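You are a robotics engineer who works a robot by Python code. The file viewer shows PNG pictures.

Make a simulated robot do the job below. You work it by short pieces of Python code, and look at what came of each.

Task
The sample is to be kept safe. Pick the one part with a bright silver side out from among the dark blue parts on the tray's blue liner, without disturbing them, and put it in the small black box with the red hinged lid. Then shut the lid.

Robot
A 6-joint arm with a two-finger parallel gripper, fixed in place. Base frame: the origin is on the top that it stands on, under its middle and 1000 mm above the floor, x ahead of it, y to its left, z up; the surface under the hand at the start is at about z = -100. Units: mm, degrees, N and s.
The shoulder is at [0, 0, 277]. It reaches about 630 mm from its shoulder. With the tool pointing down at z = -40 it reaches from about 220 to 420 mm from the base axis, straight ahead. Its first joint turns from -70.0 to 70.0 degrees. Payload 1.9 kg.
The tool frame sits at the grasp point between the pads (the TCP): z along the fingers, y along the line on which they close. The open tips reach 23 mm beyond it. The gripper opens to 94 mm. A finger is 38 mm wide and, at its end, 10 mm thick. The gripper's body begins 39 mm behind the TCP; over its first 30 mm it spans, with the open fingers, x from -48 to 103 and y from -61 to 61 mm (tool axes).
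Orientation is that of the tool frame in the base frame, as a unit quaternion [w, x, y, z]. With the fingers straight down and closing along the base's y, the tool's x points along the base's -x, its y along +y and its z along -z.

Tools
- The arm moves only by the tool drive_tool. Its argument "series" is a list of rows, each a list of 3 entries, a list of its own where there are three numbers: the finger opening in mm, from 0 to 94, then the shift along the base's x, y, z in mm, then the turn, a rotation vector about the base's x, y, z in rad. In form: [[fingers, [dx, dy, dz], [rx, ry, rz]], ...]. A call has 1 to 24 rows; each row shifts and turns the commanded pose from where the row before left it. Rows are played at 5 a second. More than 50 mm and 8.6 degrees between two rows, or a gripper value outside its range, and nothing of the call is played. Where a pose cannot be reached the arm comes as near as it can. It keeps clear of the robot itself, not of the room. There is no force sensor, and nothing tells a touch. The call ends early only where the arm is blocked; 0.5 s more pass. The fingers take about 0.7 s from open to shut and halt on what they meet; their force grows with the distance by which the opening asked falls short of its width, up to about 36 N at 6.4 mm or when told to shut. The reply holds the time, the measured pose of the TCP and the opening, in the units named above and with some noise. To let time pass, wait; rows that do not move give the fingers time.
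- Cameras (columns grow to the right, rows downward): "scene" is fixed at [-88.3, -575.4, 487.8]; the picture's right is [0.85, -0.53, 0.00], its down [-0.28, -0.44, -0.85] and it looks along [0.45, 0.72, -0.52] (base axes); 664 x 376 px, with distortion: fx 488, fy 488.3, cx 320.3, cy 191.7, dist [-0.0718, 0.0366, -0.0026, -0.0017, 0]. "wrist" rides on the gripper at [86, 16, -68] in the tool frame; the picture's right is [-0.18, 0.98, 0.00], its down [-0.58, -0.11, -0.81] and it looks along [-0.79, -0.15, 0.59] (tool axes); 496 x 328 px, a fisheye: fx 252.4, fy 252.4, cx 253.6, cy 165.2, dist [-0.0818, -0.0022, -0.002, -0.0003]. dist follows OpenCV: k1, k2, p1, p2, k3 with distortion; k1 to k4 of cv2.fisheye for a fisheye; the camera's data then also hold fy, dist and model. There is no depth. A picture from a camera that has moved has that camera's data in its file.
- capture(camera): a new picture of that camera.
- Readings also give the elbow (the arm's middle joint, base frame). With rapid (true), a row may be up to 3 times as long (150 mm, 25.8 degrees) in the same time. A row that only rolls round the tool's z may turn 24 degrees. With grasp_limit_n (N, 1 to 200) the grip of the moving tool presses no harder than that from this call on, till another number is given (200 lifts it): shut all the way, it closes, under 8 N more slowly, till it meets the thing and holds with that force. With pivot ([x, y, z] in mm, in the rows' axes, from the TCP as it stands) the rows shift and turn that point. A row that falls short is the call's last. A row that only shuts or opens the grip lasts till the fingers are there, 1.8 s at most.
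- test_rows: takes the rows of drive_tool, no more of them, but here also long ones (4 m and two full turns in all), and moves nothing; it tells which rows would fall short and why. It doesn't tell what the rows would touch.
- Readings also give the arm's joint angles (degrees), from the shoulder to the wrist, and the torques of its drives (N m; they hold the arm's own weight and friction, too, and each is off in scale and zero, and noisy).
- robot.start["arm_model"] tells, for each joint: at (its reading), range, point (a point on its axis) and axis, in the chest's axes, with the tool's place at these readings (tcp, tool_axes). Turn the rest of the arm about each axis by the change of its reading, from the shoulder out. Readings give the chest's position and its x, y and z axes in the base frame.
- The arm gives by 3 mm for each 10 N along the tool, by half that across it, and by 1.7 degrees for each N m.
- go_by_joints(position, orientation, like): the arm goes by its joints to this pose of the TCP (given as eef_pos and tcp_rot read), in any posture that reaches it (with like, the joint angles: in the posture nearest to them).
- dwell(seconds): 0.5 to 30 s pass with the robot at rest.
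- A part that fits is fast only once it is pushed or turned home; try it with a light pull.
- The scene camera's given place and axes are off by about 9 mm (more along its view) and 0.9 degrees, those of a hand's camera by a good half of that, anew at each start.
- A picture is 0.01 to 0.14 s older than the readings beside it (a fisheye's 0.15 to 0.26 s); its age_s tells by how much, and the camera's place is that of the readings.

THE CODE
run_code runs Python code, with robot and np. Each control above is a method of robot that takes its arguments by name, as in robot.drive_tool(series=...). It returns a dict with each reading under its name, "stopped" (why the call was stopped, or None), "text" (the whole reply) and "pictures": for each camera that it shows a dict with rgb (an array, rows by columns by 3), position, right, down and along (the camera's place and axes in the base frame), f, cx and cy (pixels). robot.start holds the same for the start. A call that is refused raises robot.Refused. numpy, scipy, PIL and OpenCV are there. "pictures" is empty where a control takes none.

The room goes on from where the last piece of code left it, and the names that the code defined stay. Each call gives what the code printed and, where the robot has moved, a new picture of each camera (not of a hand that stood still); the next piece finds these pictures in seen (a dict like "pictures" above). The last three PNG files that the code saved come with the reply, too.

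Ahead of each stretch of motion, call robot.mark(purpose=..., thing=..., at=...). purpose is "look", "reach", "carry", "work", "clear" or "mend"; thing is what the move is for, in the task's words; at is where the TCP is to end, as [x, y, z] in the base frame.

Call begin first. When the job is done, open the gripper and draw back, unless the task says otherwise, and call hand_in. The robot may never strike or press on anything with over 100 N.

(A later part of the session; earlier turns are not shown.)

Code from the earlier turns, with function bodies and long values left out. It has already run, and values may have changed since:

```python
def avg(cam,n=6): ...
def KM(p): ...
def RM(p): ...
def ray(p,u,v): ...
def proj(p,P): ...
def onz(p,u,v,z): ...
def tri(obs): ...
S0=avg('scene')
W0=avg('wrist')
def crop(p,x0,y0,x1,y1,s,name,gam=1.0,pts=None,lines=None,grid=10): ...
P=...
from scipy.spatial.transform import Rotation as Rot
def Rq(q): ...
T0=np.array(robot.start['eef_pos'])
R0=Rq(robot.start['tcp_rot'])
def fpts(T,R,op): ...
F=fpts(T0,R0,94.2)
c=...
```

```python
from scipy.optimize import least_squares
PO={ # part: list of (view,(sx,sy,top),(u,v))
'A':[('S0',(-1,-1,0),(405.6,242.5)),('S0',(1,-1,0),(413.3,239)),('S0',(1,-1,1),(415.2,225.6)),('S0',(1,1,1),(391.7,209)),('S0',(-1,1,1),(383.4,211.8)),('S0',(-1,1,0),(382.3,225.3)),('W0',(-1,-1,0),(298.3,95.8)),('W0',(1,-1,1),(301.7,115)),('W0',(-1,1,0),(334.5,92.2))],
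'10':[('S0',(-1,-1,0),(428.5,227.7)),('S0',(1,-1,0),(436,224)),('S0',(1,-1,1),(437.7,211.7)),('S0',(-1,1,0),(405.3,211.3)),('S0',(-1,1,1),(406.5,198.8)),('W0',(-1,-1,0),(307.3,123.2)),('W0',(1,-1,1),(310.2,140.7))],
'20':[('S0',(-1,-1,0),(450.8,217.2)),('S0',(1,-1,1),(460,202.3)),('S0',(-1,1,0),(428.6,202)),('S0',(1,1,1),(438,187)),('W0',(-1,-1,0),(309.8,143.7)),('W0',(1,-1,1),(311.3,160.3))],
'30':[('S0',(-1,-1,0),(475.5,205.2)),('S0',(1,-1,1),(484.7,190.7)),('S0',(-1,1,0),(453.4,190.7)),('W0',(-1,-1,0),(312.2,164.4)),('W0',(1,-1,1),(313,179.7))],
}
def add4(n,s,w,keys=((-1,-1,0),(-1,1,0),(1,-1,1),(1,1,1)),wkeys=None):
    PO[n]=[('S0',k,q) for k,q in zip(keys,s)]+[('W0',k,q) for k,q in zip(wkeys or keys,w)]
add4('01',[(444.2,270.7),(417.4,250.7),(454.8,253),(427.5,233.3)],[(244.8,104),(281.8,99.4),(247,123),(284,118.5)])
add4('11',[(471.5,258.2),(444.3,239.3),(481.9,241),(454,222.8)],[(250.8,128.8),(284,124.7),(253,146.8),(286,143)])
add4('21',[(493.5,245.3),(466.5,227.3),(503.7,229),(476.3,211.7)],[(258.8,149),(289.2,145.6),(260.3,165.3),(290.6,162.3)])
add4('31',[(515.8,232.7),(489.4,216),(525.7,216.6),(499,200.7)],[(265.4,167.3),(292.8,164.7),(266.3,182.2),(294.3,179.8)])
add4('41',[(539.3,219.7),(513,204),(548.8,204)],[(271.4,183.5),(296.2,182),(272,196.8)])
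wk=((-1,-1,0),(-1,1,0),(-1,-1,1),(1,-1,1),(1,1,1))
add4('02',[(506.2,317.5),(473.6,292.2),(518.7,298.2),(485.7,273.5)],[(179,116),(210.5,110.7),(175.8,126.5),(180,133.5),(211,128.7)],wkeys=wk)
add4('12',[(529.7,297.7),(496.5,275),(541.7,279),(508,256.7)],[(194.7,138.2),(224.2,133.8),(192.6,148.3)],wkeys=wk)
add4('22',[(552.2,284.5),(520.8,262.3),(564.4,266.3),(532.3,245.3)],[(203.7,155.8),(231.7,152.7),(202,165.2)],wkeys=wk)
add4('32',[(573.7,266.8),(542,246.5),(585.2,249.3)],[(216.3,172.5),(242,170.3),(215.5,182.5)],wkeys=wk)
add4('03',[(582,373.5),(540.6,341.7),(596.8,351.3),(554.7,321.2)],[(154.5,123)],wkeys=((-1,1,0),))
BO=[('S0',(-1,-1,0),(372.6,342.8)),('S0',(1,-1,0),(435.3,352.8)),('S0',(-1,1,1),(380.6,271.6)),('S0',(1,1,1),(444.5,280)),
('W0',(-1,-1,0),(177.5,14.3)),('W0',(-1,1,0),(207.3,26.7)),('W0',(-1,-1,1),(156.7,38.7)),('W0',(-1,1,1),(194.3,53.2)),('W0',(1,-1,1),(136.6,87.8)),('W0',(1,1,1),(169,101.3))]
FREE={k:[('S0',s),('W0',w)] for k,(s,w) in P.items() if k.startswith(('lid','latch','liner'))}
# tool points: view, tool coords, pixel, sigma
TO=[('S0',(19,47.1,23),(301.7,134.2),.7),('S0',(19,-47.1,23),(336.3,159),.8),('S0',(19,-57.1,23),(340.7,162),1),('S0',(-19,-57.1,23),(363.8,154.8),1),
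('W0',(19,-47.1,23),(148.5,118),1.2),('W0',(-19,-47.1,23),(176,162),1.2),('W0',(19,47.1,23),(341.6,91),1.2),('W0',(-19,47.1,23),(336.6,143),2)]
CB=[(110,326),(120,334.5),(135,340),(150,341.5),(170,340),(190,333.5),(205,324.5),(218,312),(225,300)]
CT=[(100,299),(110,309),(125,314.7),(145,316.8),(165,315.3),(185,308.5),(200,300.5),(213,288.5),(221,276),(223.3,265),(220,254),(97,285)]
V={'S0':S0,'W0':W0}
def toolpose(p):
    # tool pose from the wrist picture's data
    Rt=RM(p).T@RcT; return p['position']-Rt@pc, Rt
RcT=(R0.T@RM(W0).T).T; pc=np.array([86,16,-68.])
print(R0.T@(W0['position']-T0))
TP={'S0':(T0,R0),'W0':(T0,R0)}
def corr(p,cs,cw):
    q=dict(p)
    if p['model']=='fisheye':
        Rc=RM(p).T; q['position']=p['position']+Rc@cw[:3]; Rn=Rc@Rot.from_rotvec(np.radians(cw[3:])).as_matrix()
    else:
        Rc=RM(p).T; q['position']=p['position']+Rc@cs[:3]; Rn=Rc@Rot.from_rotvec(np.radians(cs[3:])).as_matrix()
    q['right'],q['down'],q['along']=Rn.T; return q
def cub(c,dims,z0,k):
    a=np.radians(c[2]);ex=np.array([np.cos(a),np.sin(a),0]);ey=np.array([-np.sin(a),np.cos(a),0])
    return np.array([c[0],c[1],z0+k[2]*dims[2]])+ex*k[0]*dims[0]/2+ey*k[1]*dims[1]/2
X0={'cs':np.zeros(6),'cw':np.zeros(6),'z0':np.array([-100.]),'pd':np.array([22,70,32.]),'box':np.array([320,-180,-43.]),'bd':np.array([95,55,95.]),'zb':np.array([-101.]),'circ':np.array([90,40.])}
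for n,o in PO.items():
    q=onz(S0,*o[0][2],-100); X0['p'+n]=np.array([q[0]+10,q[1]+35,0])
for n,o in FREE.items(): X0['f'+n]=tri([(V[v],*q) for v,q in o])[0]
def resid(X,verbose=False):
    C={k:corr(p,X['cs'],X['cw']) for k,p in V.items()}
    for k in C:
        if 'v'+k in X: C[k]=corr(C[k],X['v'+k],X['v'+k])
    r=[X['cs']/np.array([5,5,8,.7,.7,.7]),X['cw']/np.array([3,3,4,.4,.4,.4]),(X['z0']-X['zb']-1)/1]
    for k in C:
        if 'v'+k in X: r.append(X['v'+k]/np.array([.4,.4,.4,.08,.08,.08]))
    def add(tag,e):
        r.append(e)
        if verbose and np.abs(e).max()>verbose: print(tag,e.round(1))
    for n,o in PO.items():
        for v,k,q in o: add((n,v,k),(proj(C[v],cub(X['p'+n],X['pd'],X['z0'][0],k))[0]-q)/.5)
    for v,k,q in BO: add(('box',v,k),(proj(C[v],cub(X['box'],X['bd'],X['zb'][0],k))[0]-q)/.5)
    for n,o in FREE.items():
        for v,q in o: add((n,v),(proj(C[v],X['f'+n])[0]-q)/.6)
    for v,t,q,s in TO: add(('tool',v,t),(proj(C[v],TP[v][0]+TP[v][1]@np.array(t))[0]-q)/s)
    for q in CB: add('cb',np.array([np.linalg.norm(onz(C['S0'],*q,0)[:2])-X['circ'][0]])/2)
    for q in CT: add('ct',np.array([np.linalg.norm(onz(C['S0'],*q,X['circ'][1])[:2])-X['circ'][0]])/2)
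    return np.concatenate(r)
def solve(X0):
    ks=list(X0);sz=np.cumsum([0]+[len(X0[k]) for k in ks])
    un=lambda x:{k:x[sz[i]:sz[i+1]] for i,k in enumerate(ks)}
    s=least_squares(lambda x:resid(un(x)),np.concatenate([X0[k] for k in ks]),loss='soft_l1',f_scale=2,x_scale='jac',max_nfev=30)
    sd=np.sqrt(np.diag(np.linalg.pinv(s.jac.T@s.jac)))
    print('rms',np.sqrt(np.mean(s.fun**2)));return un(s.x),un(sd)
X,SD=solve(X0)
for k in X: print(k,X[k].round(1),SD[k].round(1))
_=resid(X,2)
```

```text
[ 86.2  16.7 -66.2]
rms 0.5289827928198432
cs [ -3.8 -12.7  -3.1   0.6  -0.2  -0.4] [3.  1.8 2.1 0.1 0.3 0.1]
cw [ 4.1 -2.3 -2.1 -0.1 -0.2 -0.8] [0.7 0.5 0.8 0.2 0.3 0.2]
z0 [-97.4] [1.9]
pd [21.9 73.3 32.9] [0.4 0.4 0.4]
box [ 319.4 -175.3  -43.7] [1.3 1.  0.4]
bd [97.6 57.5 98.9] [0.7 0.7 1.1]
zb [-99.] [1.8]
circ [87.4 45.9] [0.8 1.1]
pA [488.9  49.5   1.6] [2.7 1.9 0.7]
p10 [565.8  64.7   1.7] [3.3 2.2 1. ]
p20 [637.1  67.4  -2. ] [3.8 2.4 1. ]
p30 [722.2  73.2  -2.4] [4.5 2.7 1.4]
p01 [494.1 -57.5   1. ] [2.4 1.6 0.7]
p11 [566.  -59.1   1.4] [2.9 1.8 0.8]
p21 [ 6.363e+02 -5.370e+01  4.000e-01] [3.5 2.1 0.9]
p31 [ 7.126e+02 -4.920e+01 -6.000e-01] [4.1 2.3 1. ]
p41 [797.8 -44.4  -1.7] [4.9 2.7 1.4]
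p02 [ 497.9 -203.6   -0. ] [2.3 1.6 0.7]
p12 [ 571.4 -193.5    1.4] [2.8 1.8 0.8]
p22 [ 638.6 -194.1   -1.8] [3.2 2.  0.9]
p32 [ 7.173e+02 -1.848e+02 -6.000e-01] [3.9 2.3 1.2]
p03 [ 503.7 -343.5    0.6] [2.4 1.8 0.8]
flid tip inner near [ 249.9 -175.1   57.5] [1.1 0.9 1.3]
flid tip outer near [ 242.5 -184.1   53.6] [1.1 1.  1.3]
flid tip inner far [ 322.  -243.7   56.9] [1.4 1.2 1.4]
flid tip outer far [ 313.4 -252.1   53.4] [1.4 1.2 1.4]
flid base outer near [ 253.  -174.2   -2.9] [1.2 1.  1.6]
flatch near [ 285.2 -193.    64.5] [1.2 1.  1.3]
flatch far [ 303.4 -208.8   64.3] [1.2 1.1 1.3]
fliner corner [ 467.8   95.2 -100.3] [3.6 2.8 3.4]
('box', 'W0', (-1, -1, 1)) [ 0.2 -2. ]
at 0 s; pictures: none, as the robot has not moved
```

```python
C={k:corr(p,X['cs'],X['cw']) for k,p in V.items()}
def ontool(p,T,R,u,v,ax,val):
    o=R.T@(p['position']-T);d=R.T@ray(p,u,v);return (o+d*(val-o[ax])/d[ax]).round(1)
crop(W0,325,80,425,245,7,'a.png',0.8)
crop(W0,80,110,185,235,8,'b.png',0.8)
crop(W0,130,30,205,108,14,'c.png',0.4,grid=5)
for i in range(5):
    r=robot.capture(camera='wrist');print(r.get('eef_pos'),r.get('tcp_rot'),r.get('opening'),r['pictures']['wrist']['position'])
```

```text
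None None None [173.1 -19.2 288.9]
None None None [173.1 -19.2 288.9]
None None None [173.1 -19.2 288.9]
None None None [173.1 -19.2 288.9]
None None None [173.1 -19.2 288.9]
at 0 s; pictures: a.png, b.png, c.png
```

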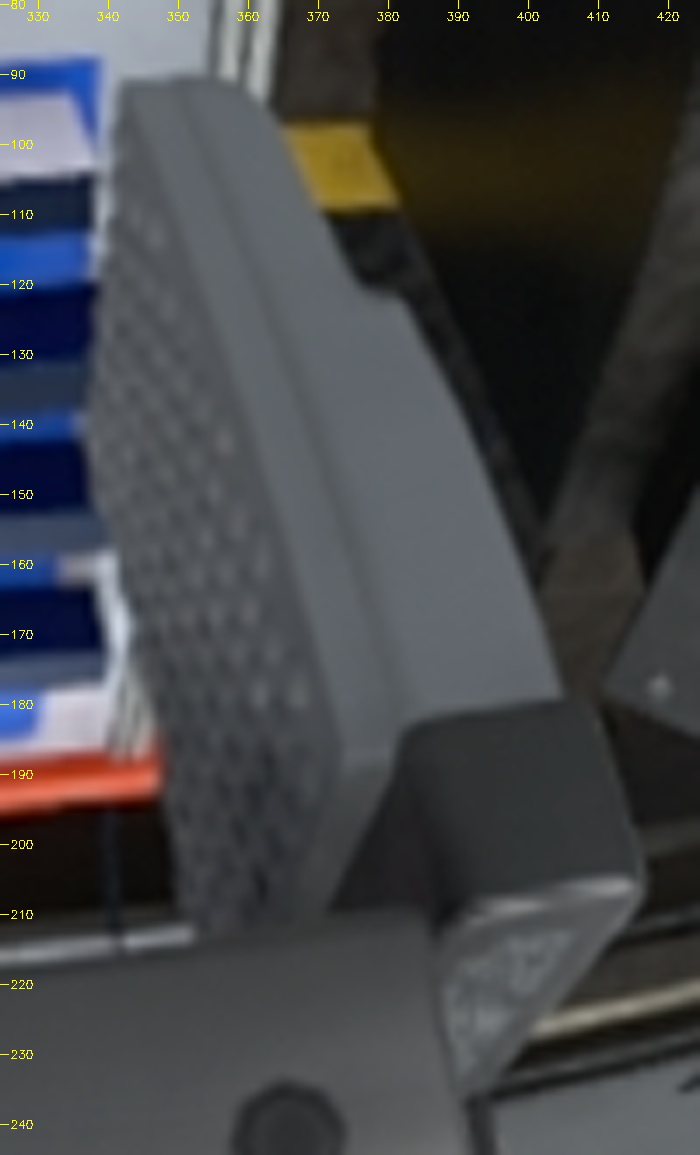

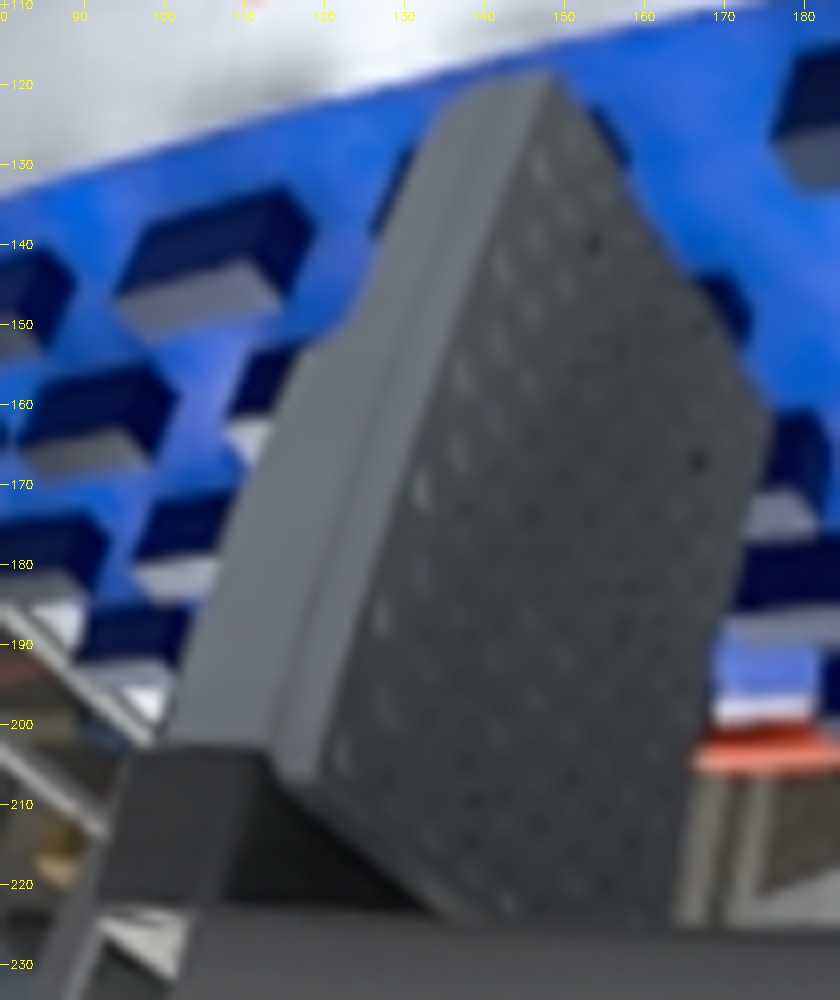

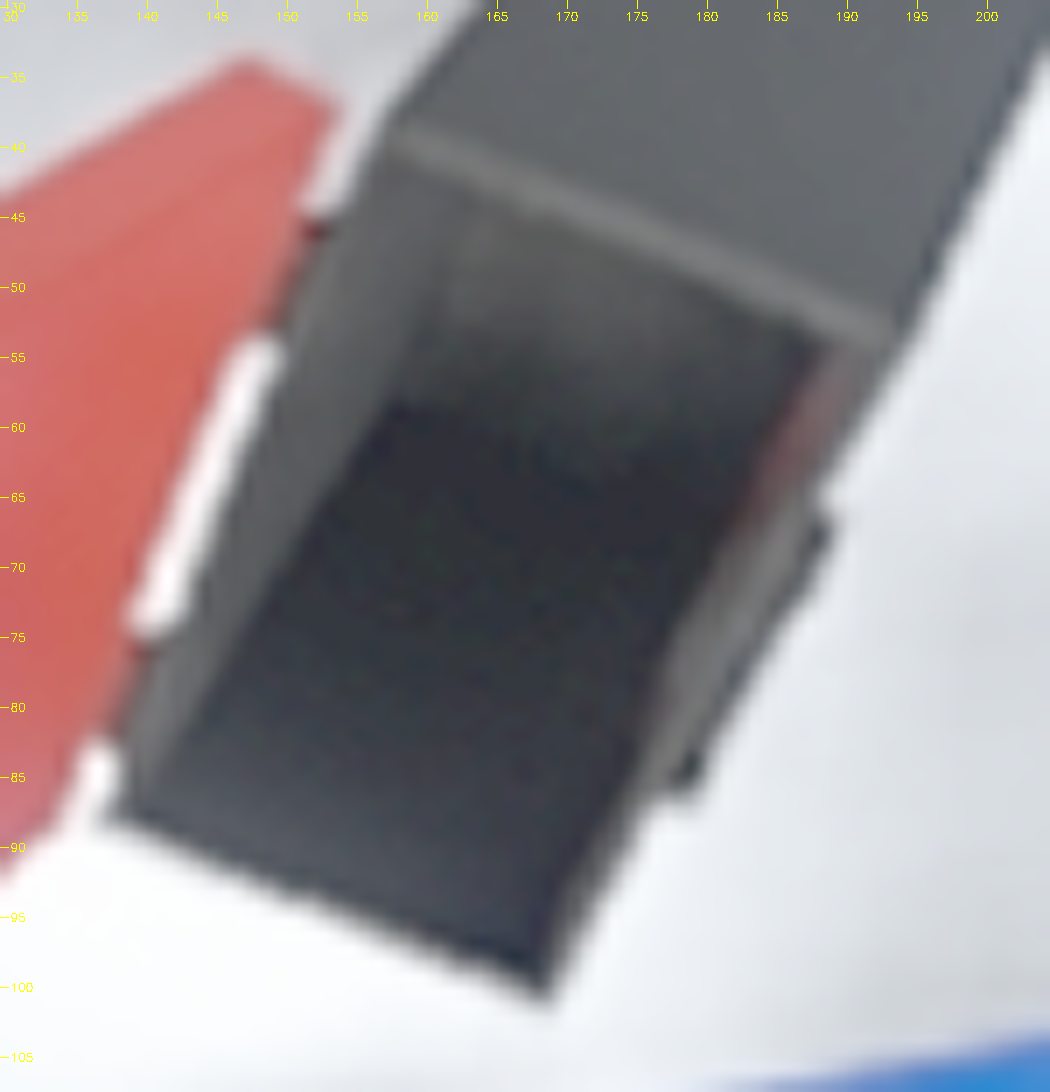

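```python
for q in [(341.6,91),(357,91),(363,95),(375.7,120),(382,121.5),(391,137),(405,179),(409,180),(417,206),(373,188)]:
    print('R',q,ontool(C['W0'],T0,R0,*q,0,19))
for q in [(148.5,118),(137,121),(123,149.5),(117.5,152.5),(111,165),(100,202),(96,203),(92,223),(119,207)]:
    print('L',q,ontool(C['W0'],T0,R0,*q,0,19))
def boxloc(Pw,X=None):
    X=X or globals()['X'];a=np.radians(X['box'][2]);d=np.array(Pw)-[X['box'][0],X['box'][1],0]
    return np.array([d[0]*np.cos(a)+d[1]*np.sin(a),-d[0]*np.sin(a)+d[1]*np.cos(a),d[2]]).round(1)
zt=X['zb'][0]+X['bd'][2]
for q in [(175,44.8),(174.3,47.2),(193,54),(191.5,54.5),(188,54),(189.7,66),(179,87),(152,45.5),(139,76)]: print(q,boxloc(onz(C['W0'],*q,zt)))
for k in X:
    if k.startswith('fl'): print(k,boxloc(X[k]))
print(robot.test_rows(series=[[94,[220,85,-283],[0,-np.radians(22),0]]])['text'])
print(robot.test_rows(series=[[94,[220,85,-283],[0,-np.radians(18),0]]])['text'])
```

```text
R (341.6, 91) [19.  47.6 22.8]
R (357, 91) [19.  55.  22.3]
R (363, 95) [19.  57.1 19.2]
R (375.7, 120) [19.  57.7  2.8]
R (382, 121.5) [19.  60.3  1.8]
R (391, 137) [19.  61.4 -6.8]
R (405, 179) [ 19.   60.7 -25.9]
R (409, 180) [ 19.   62.3 -26.5]
R (417, 206) [ 19.   62.4 -36.8]
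R (373, 188) [ 19.   47.4 -27.6]
L (148.5, 118) [ 19.  -47.3  22.5]
L (137, 121) [ 19.  -54.9  22.3]
L (123, 149.5) [ 19.  -56.4   3.1]
L (117.5, 152.5) [ 19.  -59.7   1.8]
L (111, 165) [ 19.  -61.   -5.6]
L (100, 202) [ 19.  -60.1 -25.8]
L (96, 203) [ 19.  -62.8 -26.3]
L (92, 223) [ 19.  -61.8 -36.2]
L (119, 207) [ 19.  -46.9 -28.2]
(175, 44.8) [-49.   -0.9  -0.1]
(174.3, 47.2) [-45.2  -0.2  -0.1]
(193, 54) [-46.9  27.3  -0.1]
(191.5, 54.5) [-45.3  25.9  -0.1]
(188, 54) [-43.8  21.3  -0.1]
(189.7, 66) [-27.2  31.7  -0.1]
(179, 87) [14.2 32.8 -0.1]
(152, 45.5) [-34.5 -30.6  -0.1]
(139, 76) [ 23.6 -32.   -0.1]
flid tip inner near [-50.4 -47.8  57.5]
flid tip outer near [-49.5 -59.4  53.6]
flid tip inner far [ 49.1 -47.6  56.9]
flid tip outer far [ 48.6 -59.7  53.4]
flid base outer near [-48.9 -45.   -2.9]
flatch near [-12.5 -36.4  64.5]
flatch far [ 11.5 -35.2  64.3]
fliner corner [ -79.5  298.2 -100.3]
every row is in reach
would fall short: row 1 (row 1: the arm is stretched; short by 4.0 mm and 0.0 degrees; no clear posture reaches the last pose from here; it does with the tool turned by [0.0, -30.0, 0.0] degrees about the base axes)
at 0 s; pictures: scene, wrist
```

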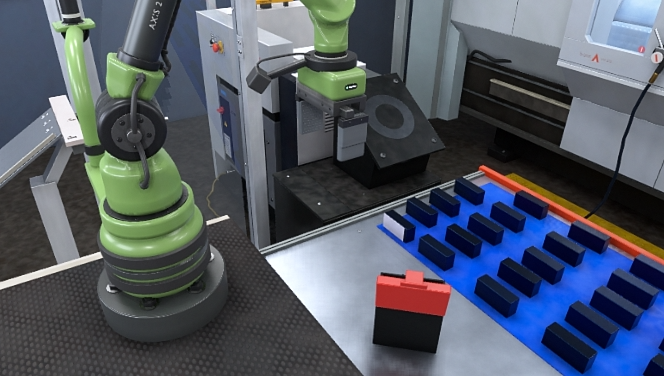

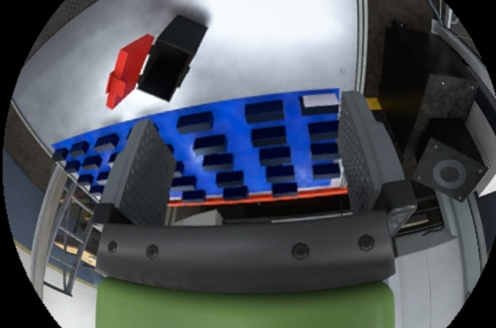

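```python
AM=robot.start['arm_model'];CH=np.array([0.1,0.7,276.0])
IDX=[0,1,3,4,5,6]
def fk(q):
    R=np.eye(3);t=np.zeros(3)
    for i,a in zip(IDX,q):
        Ri=Rot.from_rotvec(np.array(AM['axis'][i])/np.linalg.norm(AM['axis'][i])*np.radians(a-AM['at'][i])).as_matrix();p=np.array(AM['point'][i])
        t=t+R@(p-Ri@p);R=R@Ri
    return CH+R@np.array(AM['tcp'])+t,R@np.array(AM['tool_axes']).T
LO=np.array([AM['range'][i][0] for i in IDX]);HI=np.array([AM['range'][i][1] for i in IDX])
Q0=np.array([AM['at'][i] for i in IDX])
def ik(T,R,q0):
    def f(q):
        t,r=fk(q);return np.r_[t-T,200*Rot.from_matrix(r@R.T).as_rotvec()]
    s=least_squares(f,np.clip(q0,LO+.01,HI-.01),bounds=(LO,HI));return s.x,np.linalg.norm(s.fun)
def Rx(a):return Rot.from_euler('x',a,degrees=True).as_matrix()
def Ry(a):return Rot.from_euler('y',a,degrees=True).as_matrix()
def Rz(a):return Rot.from_euler('z',a,degrees=True).as_matrix()
def boxpts(lo,hi,st=3):
    g=[np.linspace(l,h,max(2,int((h-l)/st)+1)) for l,h in zip(lo,hi)]
    G=np.stack(np.meshgrid(*g,indexing='ij'),-1).reshape(-1,3)
    m=(np.isclose(G,lo)|np.isclose(G,hi)).sum(1)>=2
    return G[m]
def sdbox(Pn,lo,hi):
    c=(np.array(lo)+hi)/2;h=(np.array(hi)-lo)/2;d=np.abs(Pn-c)-h
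    return np.linalg.norm(np.maximum(d,0),axis=1)+np.minimum(d.max(1),0)
def grip_boxes(op):
    B=[]
    for s in(-1,1):
        for t,z0,z1 in((10,3,23),(14,-26,3),(15.5,-39,-26)):
            y=sorted([s*op/2,s*(op/2+t)]);B.append(([-19,y[0],z0],[19,y[1],z1]))
    B+=[([-48,-61,-69],[48,61,-39]),([-48,-61,-130],[48,61,-69]),([48,-15,-110],[105,45,-45])]
    return B
# obstacles in the box frame (u,v,z), z=0 at the rim
def box_obs(L=97.6,W=57.5,H=99,t=3,lid=105):
    O=[(np.eye(3),np.zeros(3),lo,hi) for lo,hi in[([-L/2,-W/2,-H],[L/2,-W/2+t,0]),([-L/2,W/2-t,-H],[L/2,W/2,0]),([-L/2,-W/2,-H],[-L/2+t,W/2,0]),([L/2-t,-W/2,-H],[L/2,W/2,0]),([-15,W/2,-10],[15,W/2+4,0])]]
    hp=np.array([0,-33.,0]);Rl=Rx(lid)
    O+=[(Rl,hp,[-50,0,0],[50,60,13]),(Rl,hp,[-13,59,-13],[13,64,8]),(Rl,hp,[-19,59,6],[19,68,11])]
    return O
def clear(A,B):
    m=1e9
    for a,b in((A,B),(B,A)):
        Pw=np.concatenate([boxpts_c(tuple(lo),tuple(hi))@R.T+t for R,t,lo,hi in a])
        for R,t,lo,hi in b: m=min(m,sdbox((Pw-t)@R,lo,hi).min())
    return m
import functools
@functools.lru_cache(2000)
def boxpts_c(lo,hi): return boxpts(np.array(lo,float),np.array(hi,float),2)
from scipy.optimize import minimize
Rb=Rz(X['box'][2]);tb=np.array([X['box'][0],X['box'][1],zt])
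RB3=Rx(-90)@Rz(90)@R0
def inhand(ell,g,phi):
    # part frame: x along its length (0 at the gripped end, negative toward free end), z into its height
    Rp=Ry(phi);corner=np.array([-19,0,23.]);tp=corner-Rp@np.array([-ell,0,g])
    return (Rp,tp,[-73.3,-11,0],[0,11,33])
def evalpose(x,ih,op=30):
    Rw=Rz(x[0])@Rx(x[1])@Ry(x[2])@RB3;Rl=Rb.T@Rw;t=np.array(x[3:6])
    G=[(Rl,t,lo,hi) for lo,hi in grip_boxes(op)];Pt=[(Rl@ih[0],t+Rl@ih[1],ih[2],ih[3])]
    O=box_obs();low=(boxpts_c(tuple(ih[2]),tuple(ih[3]))@Pt[0][0].T+Pt[0][1])[:,2].min()
    tilt=np.degrees(np.arccos(abs(Pt[0][0][2,0])))
    Tw=tb+Rb@t;wr=np.linalg.norm(Tw-167*Rw[:,2]-[0,0,277])
    return clear(G,O),clear(Pt,O),low,tilt,wr,Tw,Rw
import time
for phi in(0,12,22):
    ih=inhand(16,15,phi);best=None
    for az in(-30,0,-35+0,-45,20):
        if az==-35: continue
        def f(x):
            cg,cp,low,tilt,wr,_,_=evalpose(x,ih)
            return low+10*max(0,3-cg)+10*max(0,4-cp)+2*max(0,tilt-13)+2*max(0,wr-452)
        x0=np.array([az,phi+8,0,-15,10,18.])
        s=minimize(f,x0,method='Nelder-Mead',options=dict(maxfev=250,initial_simplex=np.r_[[x0],x0+np.diag([10,5,4,8,6,5])]))
        print(phi,az,s.x.round(0),np.round(evalpose(s.x,ih)[:5],1))
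```

```text
0 -30 [-17.   6.   2. -23.  18.  23.] [  3.    4.  -57.    6.2 433.9]
0 0 [ 10.   8.  -2. -14.  10.  23.] [  3.    4.  -59.    8.1 369. ]
0 -45 [-30.   6.  -5. -34.  17.  30.] [  6.6   4.  -51.3   8.1 451.9]
0 20 [ 19.  13.   0. -20.   8.  25.] [  3.    4.3 -58.7  13.  335. ]
12 -30 [-26.  16.  -5.  -5.  15.  20.] [  3.    4.  -63.9   6.4 450.4]
12 0 [ -3.  19.   1. -15.  11.  25.] [  3.    4.  -59.9   6.7 381.3]
12 -45 [-29.  17.  -5. -10.  14.  20.] [  3.   4. -64.   7. 452.]
12 20 [ 12.  24.   4. -14.   7.  27.] [  3.1   5.1 -59.9  12.8 335. ]
22 -30 [-38.  29.  -2.  -5.  10.  17.] [  3.2   4.  -70.3   7.2 451.8]
22 0 [-24.  28.   5.  -2.  11.  23.] [  3.    4.  -63.9   7.7 423.2]
22 -45 [-40.  30.  -3. -12.   9.  16.] [  3.    4.  -71.1   7.9 450.5]
22 20 [ 25.  31.   4. -23.  -0.  30.] [  3.    4.  -58.3   9.6 292.4]
at 0 s; pictures: none, as the robot has not moved
```

```python
from scipy.spatial.transform import Slerp
from scipy.interpolate import CubicSpline, PchipInterpolator
cmd={'T':T0.copy(),'R':R0.copy(),'op':94.}
def rows_from(poses,start=None):
    T,R=(start or (cmd['T'],cmd['R']));rows=[]
    for t,r,op in poses:
        rows.append([float(op),[float(v) for v in t-T],[float(v) for v in Rot.from_matrix(r@R.T).as_rotvec()]]);T,R=t,r
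    return rows
def ease(n,a=.25):
    s=np.linspace(0,1,400);v=np.minimum(1,np.minimum(s/a,(1-s)/a));v=np.sin(v*np.pi/2);c=np.cumsum(v);c=(c-c[0])/(c[-1]-c[0])
    return np.interp(np.arange(1,n+1)/n,s,c)
def bez(Ps,s):
    Ps=[np.array(p,float) for p in Ps]
    while len(Ps)>1: Ps=[a*(1-s)+b*s for a,b in zip(Ps,Ps[1:])]
    return Ps[0]
def slerp(Ra,Rb_,s): return Rot.from_rotvec(np.clip(s,0,1)*Rot.from_matrix(Rb_@Ra.T).as_rotvec()).as_matrix()@Ra
def check(poses,q,show=True):
    rows=rows_from(poses)
    for (t,r,op),rw in zip(poses,rows):
        q,e=ik(t,r,q)
        if show: print(t.round(0),q.round(0),round(e,1),'step',round(np.linalg.norm(rw[1])),round(np.degrees(np.linalg.norm(rw[2])),1),round(op))
    return q
def go(poses,**kw):
    global last
    r=robot.drive_tool(series=rows_from(poses),**kw);last=r
    cmd['T'],cmd['R'],cmd['op']=poses[-1][0].copy(),poses[-1][1].copy(),poses[-1][2]
    print(r['text']);print('cmd',cmd['T'].round(1),'rot err',np.degrees(Rot.from_matrix(Rq(r['tcp_rot'])@cmd['R'].T).as_rotvec()).round(2));return r
TH=22
RG=Rz(1.5)@Ry(-TH)@Rz(90)@R0
print(RG.round(2))
TG=np.array([483,9,-60.]);TH_=TG-60*RG[:,2]
P1=[(bez([T0,T0+[90,20,-40],TH_-70*RG[:,2],TH_],s),slerp(R0,RG,s),94-44*s) for s in ease(16)]
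q=check(P1,Q0)
print(ik(TG,RG,q))
print(robot.test_rows(series=rows_from(P1+[(TG,RG,50)]))['text'])
x=[5,8,0,-14,10,23.];cg,cp,low,tilt,wr,TI,RI=evalpose(x,inhand(16,15,0));print(cg,cp,low,TI)
P2=[(bez([TG,TG-90*RG[:,2],[380,-60,130],TI+[0,0,75]],s),slerp(RG,RI,(s-.1)/.9),22) for s in ease(16)]+[(TI,RI,22)]
q=check(P2,q)
```

```text
[[ 0.03 -0.93  0.37]
 [-1.   -0.02  0.01]
 [-0.   -0.37 -0.93]]
[263. -35. 221.] [  8.  18. 116. -14.  52. -23.] 0.0 step 5 1.4 93
[275. -32. 215.] [  6.  21. 115. -15.  51. -24.] 0.0 step 13 4.0 91
[292. -28. 205.] [  5.  24. 112. -15.  48. -26.] 0.0 step 20 5.9 89
[311. -24. 191.] [  3.  29. 109. -16.  45. -29.] 0.0 step 24 7.0 85
[331. -19. 175.] [  2.  34. 105. -16.  41. -33.] 0.0 step 26 7.1 82
[349. -15. 157.] [  1.  39. 102. -17.  38. -36.] 0.0 step 26 7.1 79
[367. -10. 138.] [ -0.  44.  98. -18.  34. -40.] 0.0 step 26 7.1 75
[384.  -6. 118.] [ -1.  49.  94. -18.  31. -44.] 0.0 step 26 7.1 72
[400.  -3.  98.] [ -1.  54.  90. -18.  28. -48.] 0.0 step 26 7.1 69
[414.   1.  78.] [ -2.  59.  85. -18.  25. -54.] 0.0 step 25 7.1 65
[428.   3.  58.] [ -2.  64.  80. -17.  23. -60.] 0.0 step 24 7.1 62
[439.   6.  39.] [ -2.  69.  76. -15.  21. -68.] 0.0 step 23 7.1 58
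[449.   7.  21.] [ -2.  73.  71. -11.  19. -77.] 0.0 step 20 7.0 55
[456.   8.   7.] [ -1.  77.  67.  -8.  18. -87.] 0.0 step 15 5.9 52
[459.   8.  -2.] [ -1.  79.  65.  -4.  17. -93.] 0.0 step 9 3.9 51
[461.   8.  -4.] [ -1.  80.  64.  -3.  17. -96.] 0.0 step 3 1.3 50
(array([ -0.89929797, 100.55846336,  28.97028224,  -7.94923749,
        32.99190852, -99.39957445]), np.float64(7.826622016525652e-12))
every row is in reach
3.1252308289055146 2.2697837626437667 -58.26355078434451 [ 316.17388234 -158.42800607   22.86015965]
[481.   9. -56.] [ -1.  98.  34.  -7.  30. -99.] 0.0 step 359 93.5 22
[477.   8. -45.] [ -1.  93.  43.  -6.  26. -98.] 0.0 step 12 0.0 22
[469.   6. -29.] [ -1.  87.  53. -11.  21. -91.] 0.0 step 18 2.0 22
[459.   1.  -9.] [ -3.  81.  61. -34.  23. -69.] 0.0 step 22 6.9 22
[448.  -6.  10.] [ -5.  77.  67. -52.  28. -55.] 0.0 step 23 7.1 22
[436. -15.  29.] [ -7.  73.  72. -64.  35. -47.] 0.0 step 24 7.1 22
[424. -26.  47.] [ -8.  70.  77. -72.  42. -43.] 0.0 step 24 7.1 22
[411. -38.  63.] [ -9.  68.  81. -80.  49. -41.] 0.0 step 24 7.1 22
[397. -53.  77.] [ -9.  66.  85. -86.  56. -39.] 0.0 step 24 7.1 22
[383. -69.  88.] [ -9.  65.  89. -92.  63. -38.] 0.0 step 24 7.1 22
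[368. -86.  97.] [ -9.  65.  93. -99.  70. -37.] 0.0 step 24 7.1 22
[ 353. -105.  102.] [  -8.   66.   96. -105.   78.  -37.] 0.0 step 25 7.1 22
[ 339. -125.  104.] [  -6.   69.   98. -112.   85.  -36.] 0.0 step 24 6.9 22
[ 327. -142.  102.] [  -3.   71.   99. -118.   92.  -36.] 0.0 step 21 5.8 22
[ 319. -154.   99.] [  -2.   74.   99. -122.   96.  -36.] 0.0 step 15 3.9 22
[ 316. -158.   98.] [  -1.   75.   99. -123.   98.  -36.] 0.0 step 5 1.3 22
[ 316. -158.   23.] [  -1.   91.   83. -123.   98.  -36.] 0.0 step 75 0.0 22
at 0 s; pictures: scene, wrist
```

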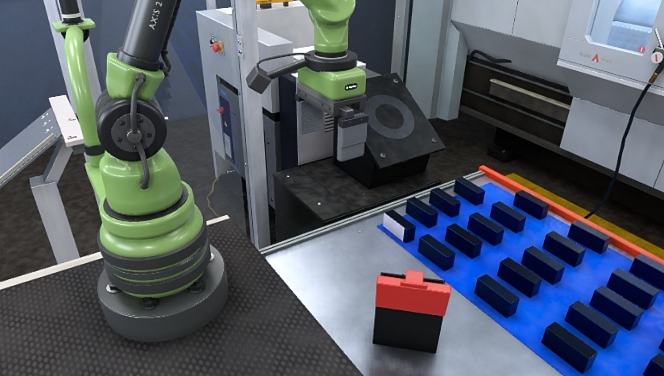

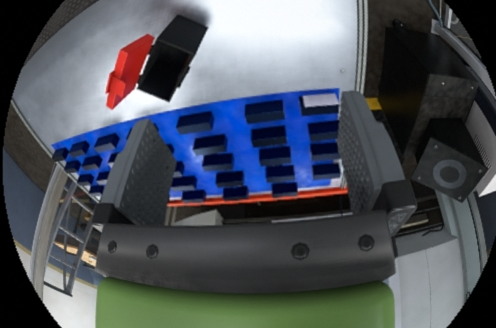

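```python
robot.mark(purpose='reach',thing='part with the bright silver side',at=[483,9,-60])
r=go(P1)
W1=avg('wrist');S1=avg('scene')
print(toolpose(W1)[0])
crop(W1,140,0,380,240,5,'a.png',0.7,grid=20)
crop(S1,340,110,490,280,6,'b.png',0.7)
```

```text
time_s: 4.0
eef_pos: [459.8, 10.0, -5.6]
tcp_rot: [-0.138, 0.704, -0.684, 0.135]
opening: 50.0
joint angles: [-1.1, 80.1, 0.0, 63.8, -3.7, 16.2, -95.0]
joint torques: [-0.14, -12.79, -0.11, -1.59, 0.11, -0.22, -0.03]
elbow: [258.1, 8.6, 298.2]
joints allow a turn about the tool's z of: [270.0, -80.0]
chest position: [0.1, 0.7, 276.0]
chest axes: [[1.0, 0.0, 0.0], [0.0, 1.0, 0.0], [0.0, 0.0, 1.0]]
cmd [460.5   8.4  -4.4] rot err [-0.07 -0.26  0.14]
[458.31326792  10.12193256  -6.49714792]
at 4 s; pictures: scene, wrist, a.png, b.png
```

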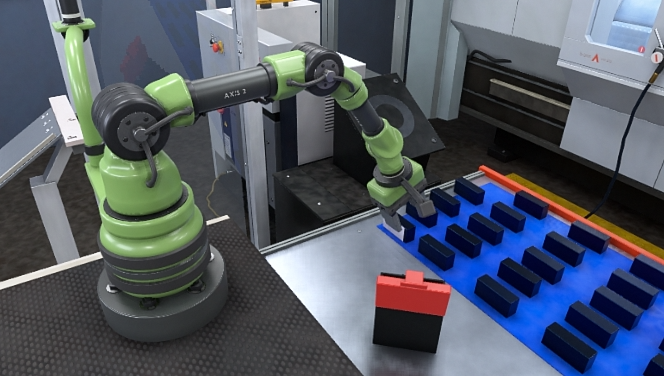

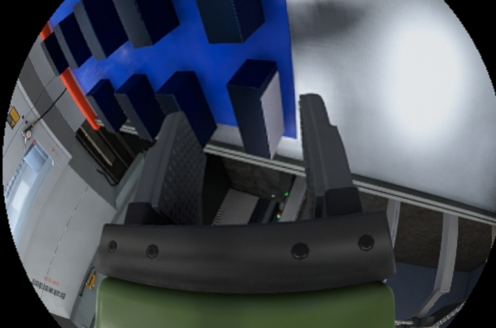

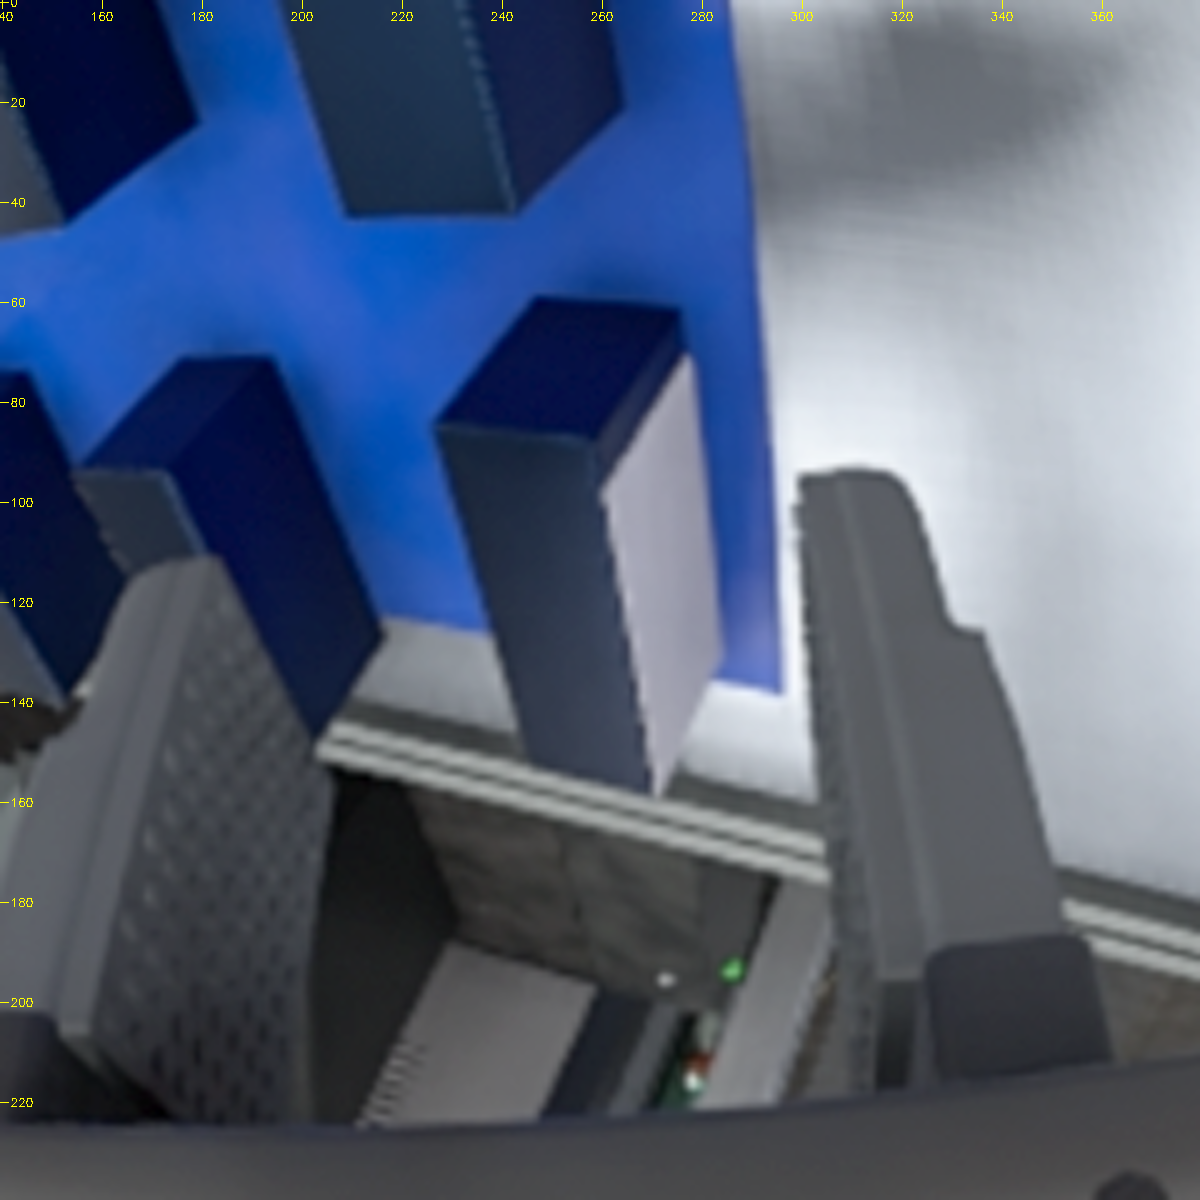

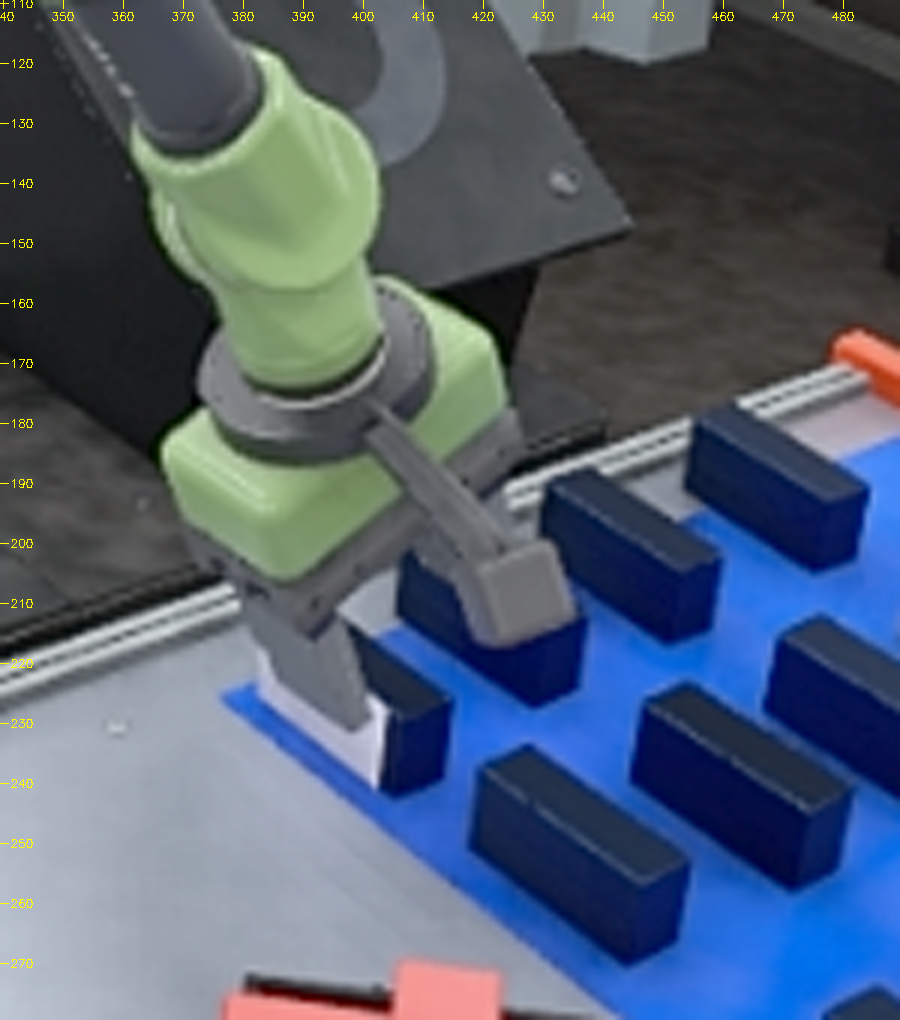

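```python
V['W1']=W1;V['S1']=S1
print('fk',fk([last['joint angles'][i] for i in IDX])[0])
TP={'S0':((T0+toolpose(W0)[0])/2,R0),'W0':toolpose(W0),'W1':toolpose(W1),'S1':((np.array(last['eef_pos'])+toolpose(W1)[0])/2,toolpose(W1)[1])}
PO['A']+=[('W1',(1,-1,0),(246.5,58.5)),('W1',(-1,-1,0),(275.5,61.3)),('W1',(1,-1,1),(226.3,84.5)),('W1',(-1,-1,1),(257.9,87.3)),('W1',(1,1,1),(244.9,152.5)),('W1',(-1,1,1),(269.9,158.5)),('W1',(-1,1,0),(284.1,131.5))]
PO['01']+=[('W1',(1,1,1),(208.7,42.9)),('W1',(-1,1,1),(243.1,42.5)),('W1',(-1,1,0),(264.7,20.7))]
PO['10']+=[('W1',(1,-1,0),(175.5,70.9)),('W1',(-1,-1,0),(193.9,70.5)),('W1',(1,-1,1),(153.9,93.5)),('W1',(-1,-1,1),(172.7,93.5)),('W1',(-1,1,0),(216.7,126.5))]
PO['11']+=[('W1',(-1,1,1),(152.7,44.1)),('W1',(-1,1,0),(179.3,23.9))]
FREE['liner corner']=[('S0',(376,225.7)),('W0',(338.8,87.7)),('W1',(295.9,138.5))]
TO+=[('W1',(19,25,23),(299.3,94.5),1.2),('W1',(19,-25,23),(183.1,110.7),1.2),('W1',(-19,-25,23),(206.5,154.5),1.5),('S1',(19,35,23),(399.3,231.2),1.)]
def cams(X):
    C0={k:corr(p,X['cs'],X['cw']) for k,p in V.items()}
    return C0,{k:(corr(c,X['v'+k],X['v'+k]) if 'v'+k in X else c) for k,c in C0.items()}
EXTRA=[]
def resid(X,verbose=False):
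    C0,C=cams(X)
    r=[X['cs']/np.array([6,6,8,.7,.7,.7]),X['cw']/np.array([3,3,4,.5,.5,.5]),(X['z0']-X['zb']-1)/1]
    for k in C:
        if 'v'+k in X: r.append(X['v'+k]/np.array([.7,.7,.7,.12,.12,.12]))
    def add(tag,e):
        r.append(e)
        if verbose and np.abs(e).max()>verbose: print(tag,e.round(1))
    for n,o in PO.items():
        for v,k,q in o: add((n,v,k),(proj(C[v],cub(X['p'+n],X['pd'],X['z0'][0],k))[0]-q)/.5)
    for v,k,q in BO: add(('box',v,k),(proj(C[v],cub(X['box'],X['bd'],X['zb'][0],k))[0]-q)/.5)
    for n,o in FREE.items():
        for v,q in o: add((n,v),(proj(C[v],X['f'+n])[0]-q)/.6)
    for v,t,q,s in TO: add(('tool',v,t),(proj(C0[v],TP[v][0]+TP[v][1]@np.array(t))[0]-q)/s)
    for q in CB: add('cb',np.array([np.linalg.norm(onz(C['S0'],*q,0)[:2])-X['circ'][0]])/2)
    for q in CT: add('ct',np.array([np.linalg.norm(onz(C['S0'],*q,X['circ'][1])[:2])-X['circ'][0]])/2)
    for f in EXTRA: f(X,C0,C,add)
    return np.concatenate(r)
X['vW0']=np.zeros(6);X['vW1']=np.zeros(6)
X,SD=solve(X)
np.set_printoptions(suppress=True)
for k in X: print(k,X[k].round(1),SD[k].round(1))
_=resid(X,2)
```

```text
fk [459.66455641   9.84375898  -7.61475534]
rms 0.6948716432166059
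cs [ -2.7 -13.6  -0.8   0.4  -0.4  -0.4] [2.1 1.6 1.6 0.1 0.1 0.1]
cw [ 4.8 -4.4 -0.5 -0.2 -0.2 -1. ] [0.6 0.5 0.7 0.2 0.2 0.2]
z0 [-97.9] [1.1]
pd [22.5 73.2 32.8] [0.2 0.3 0.3]
box [ 319.3 -174.2  -43.5] [0.9 0.7 0.4]
bd [97.4 57.4 98.6] [0.7 0.7 1. ]
zb [-99.6] [1.2]
circ [87.4 45.6] [0.8 1.1]
pA [487.7  49.6   0.3] [1.  1.  0.4]
p10 [563.5  64.8   2.3] [1.3 1.2 0.5]
p20 [635.   68.1  -1.8] [1.6 1.4 1. ]
p30 [719.8  73.9  -2.4] [2.  1.6 1.4]
p01 [492.8 -56.2   1.5] [1.  0.9 0.6]
p11 [564.6 -57.7   1.7] [1.3 1.  0.7]
p21 [634.6 -52.6   0.7] [1.5 1.3 0.9]
p31 [710.6 -47.9  -0.3] [1.8 1.4 0.9]
p41 [795.5 -43.   -1.6] [2.2 1.7 1.4]
p02 [ 497.3 -202.2    0.3] [1.3 1.  0.7]
p12 [ 570.6 -191.9    1.7] [1.5 1.1 0.8]
p22 [ 637.6 -192.5   -1.5] [1.7 1.2 0.9]
p32 [ 716.1 -183.1   -0.5] [2.  1.4 1.2]
p03 [ 503.6 -341.8    0.9] [1.7 1.1 0.8]
flid tip inner near [ 250.1 -173.9   56.5] [1.  0.9 1.1]
flid tip outer near [ 242.7 -182.9   52.7] [1.  1.  1.1]
flid tip inner far [ 322.2 -242.3   56. ] [1.3 1.1 1.2]
flid tip outer far [ 313.6 -250.7   52.5] [1.3 1.  1.2]
flid base outer near [ 253.  -173.1   -3.6] [1.1 1.  1.3]
flatch near [ 285.3 -191.7   63.6] [1.1 1.  1.1]
flatch far [ 303.6 -207.4   63.4] [1.1 1.  1.1]
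fliner corner [465.   94.7 -99.6] [1.2 1.6 1.7]
vW0 [ 0.4  0.3 -0.5  0.1 -0.  -0. ] [0.7 0.6 0.7 0.1 0.1 0.1]
vW1 [-0.4 -0.1 -0.3 -0.1 -0.  -0.1] [0.6 0.6 0.7 0.1 0.1 0.1]
('box', 'W0', (-1, -1, 1)) [ 0.  -2.1]
('tool', 'W1', (19, 25, 23)) [-5.2 -0. ]
('tool', 'W1', (19, -25, 23)) [ 2.7 -1.1]
('tool', 'W1', (-19, -25, 23)) [2.3 2.1]
at 4 s; pictures: none, as the robot has not moved
```

```python
TO_=TO;TO=[]
def fingers(X,C0,C,add):
    d=X['fg'];add('fg',d/np.array([1,2,1]))
    for v,t,q,s in TO_:
        t=np.array(t,float);t=t+[np.sign(t[0])*d[0],np.sign(t[1])*d[1],d[2]]
        add(('tool',v,t),(proj(C0[v],TP[v][0]+TP[v][1]@t)[0]-q)/s)
EXTRA=[fingers];X['fg']=np.zeros(3)
X,SD=solve(X)
for k in('cs','cw','z0','pd','box','bd','zb','pA','p01','p10','fg','vW1'): print(k,X[k].round(1),SD[k].round(1))
_=resid(X,1.5)
C0,C=cams(X)
for q in [(299.3,94.5),(312,93),(321,97),(329,124),(336,126),(315.5,195.5),(183.1,110.7),(168,113),(157,206),(351,186),(362,212)]:
    print(q,ontool(C0['W1'],*TP['W1'],*q,0,19+X['fg'][0]))
crop(W1,140,85,370,225,5,'a.png',0.7,grid=10)
```

```text
rms 0.6287534353426468
cs [ -3.1 -11.8  -1.9   0.6  -0.3  -0.3] [2.3 1.8 1.7 0.1 0.2 0.1]
cw [ 5.2 -3.5 -3.2 -0.1 -0.4 -0.9] [0.6 0.8 1.2 0.2 0.2 0.2]
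z0 [-96.3] [1.5]
pd [22.5 73.2 32.8] [0.2 0.3 0.3]
box [ 317.8 -175.6  -43.7] [1.  0.8 0.4]
bd [97.6 57.5 98.3] [0.7 0.7 1. ]
zb [-98.2] [1.5]
pA [486.6  48.1   0.2] [1.  1.1 0.4]
p01 [491.4 -57.7   1.3] [1.1 1.  0.6]
p10 [562.5  63.    2.1] [1.3 1.3 0.5]
fg [-0.2  1.8  0.1] [0.4 0.5 0.9]
vW1 [-0.1 -0.1 -0.  -0.1 -0.  -0. ] [0.6 0.6 0.7 0.1 0.1 0.1]
('A', 'W0', (-1, 1, 0)) [0.3 1.5]
('A', 'W1', (1, 1, 1)) [2.  0.6]
('A', 'W1', (-1, 1, 0)) [-1.7 -1.4]
('02', 'W0', (1, 1, 1)) [1.6 0.6]
('22', 'W0', (-1, -1, 0)) [-0.2 -1.6]
('box', 'W0', (-1, -1, 1)) [ 0. -2.]
('tool', 'W1', array([18.83034282, 26.77674713, 23.08303837])) [-2.8 -0.2]
('tool', 'W1', array([-18.83034282, -26.77674713,  23.08303837])) [1.1 1.5]
(299.3, 94.5) [18.8 28.3 22.7]
(312, 93) [18.8 34.2 23. ]
(321, 97) [18.8 37.8 19.6]
(329, 124) [18.8 38.   2.3]
(336, 126) [18.8 40.6  0.9]
(315.5, 195.5) [ 18.8  28.3 -28.6]
(183.1, 110.7) [ 18.8 -27.6  22.8]
(168, 113) [ 18.8 -36.4  23.4]
(157, 206) [ 18.8 -28.  -28.8]
(351, 186) [ 18.8  40.6 -26.5]
(362, 212) [ 18.8  42.6 -36.3]
at 4 s; pictures: a.png
```

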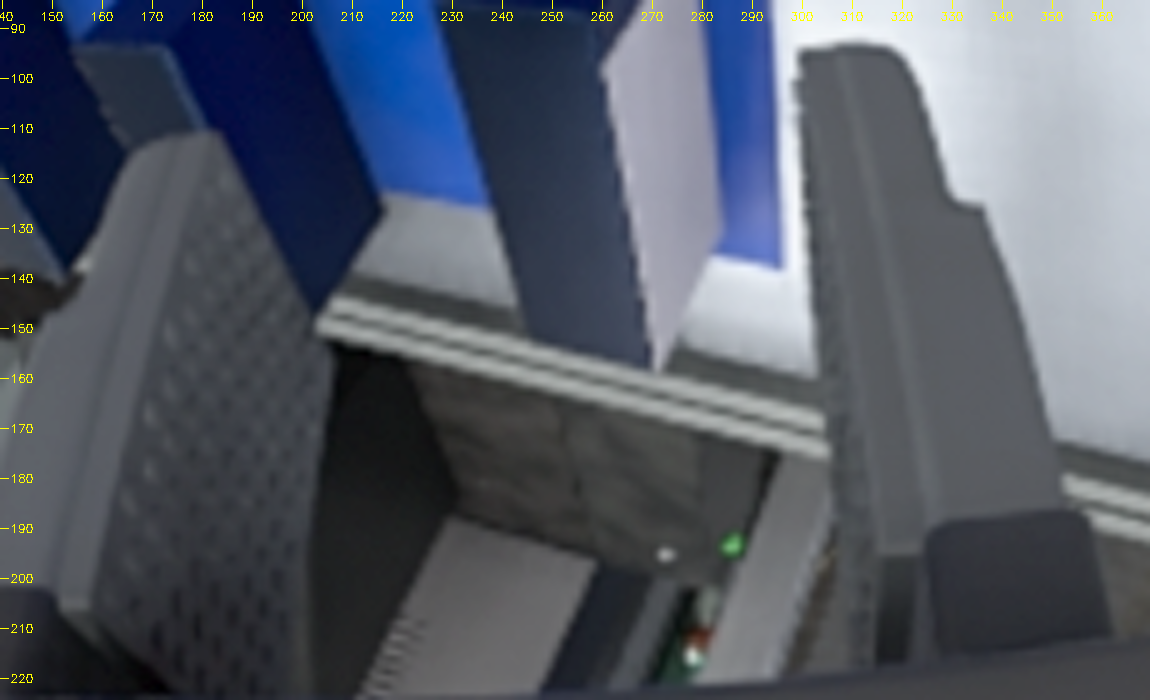

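```python
TH=21;th=np.radians(TH);c=np.array([np.cos(th),0,np.sin(th)])
RG=Rz(0.3)@Ry(-TH)@Rz(90)@R0
xn,xf,ztop,yend=475.6,498.2,-64.2,12.0;h1=23.5;ell=16
pn=np.array([xn,0,ztop-h1]);w=(np.array([xf,0,ztop])-pn)@c
TG=pn+c*w/2-23*RG[:,2];TG[1]=yend+ell-19
cur=np.array([458.5,10.1,-6.4]);off=cmd['T']-cur
print(w,TG,off,ik(TG,RG,np.array([-1,100,29,-8,33,-99.])))
TGc=TG+off
Ta=cmd['T'].copy();Ra=cmd['R'].copy()
P2=[(bez([Ta,TGc-30*RG[:,2],TGc],s),slerp(Ra,RG,s*1.5),50-12*min(1,s*1.3)) for s in ease(7,.45)]
t=robot.test_rows(series=rows_from(P2))['text'];print(t)
if 'every row' in t:
    r=go(P2)
    W2=avg('wrist',4);S2=avg('scene',4);print(toolpose(W2)[0])
    crop(W2,140,40,380,260,5,'a.png',0.7,grid=20)
    crop(S2,365,190,465,280,10,'b.png',0.7)
```

```text
29.520564453151284 [481.13756072   9.         -60.93803811] [ 2.03130649 -1.68836345  2.03103127] (array([ -1.07778826, 101.07752937,  27.65949874,  -9.53457207,
        35.08640683, -97.78326483]), np.float64(2.1332817290951064e-12))
every row is in reach
time_s: 5.7
eef_pos: [482.5, 7.8, -61.9]
tcp_rot: [-0.129, 0.698, -0.692, 0.132]
opening: 37.9
joint angles: [-1.0, 101.6, 0.0, 26.4, -10.1, 35.7, -97.8]
joint torques: [-0.45, -13.12, -0.07, -1.92, -0.11, -0.22, 0.01]
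elbow: [244.6, 7.9, 204.4]
joints allow a turn about the tool's z of: [270.0, -70.0]
chest position: [0.1, 0.7, 276.0]
chest axes: [[1.0, 0.0, 0.0], [0.0, 1.0, 0.0], [0.0, 0.0, 1.0]]
cmd [483.2   7.3 -58.9] rot err [-0.33 -0.27  0.13]
[481.25820684   9.32620182 -59.81543612]
at 6 s; pictures: scene, wrist, a.png, b.png
```

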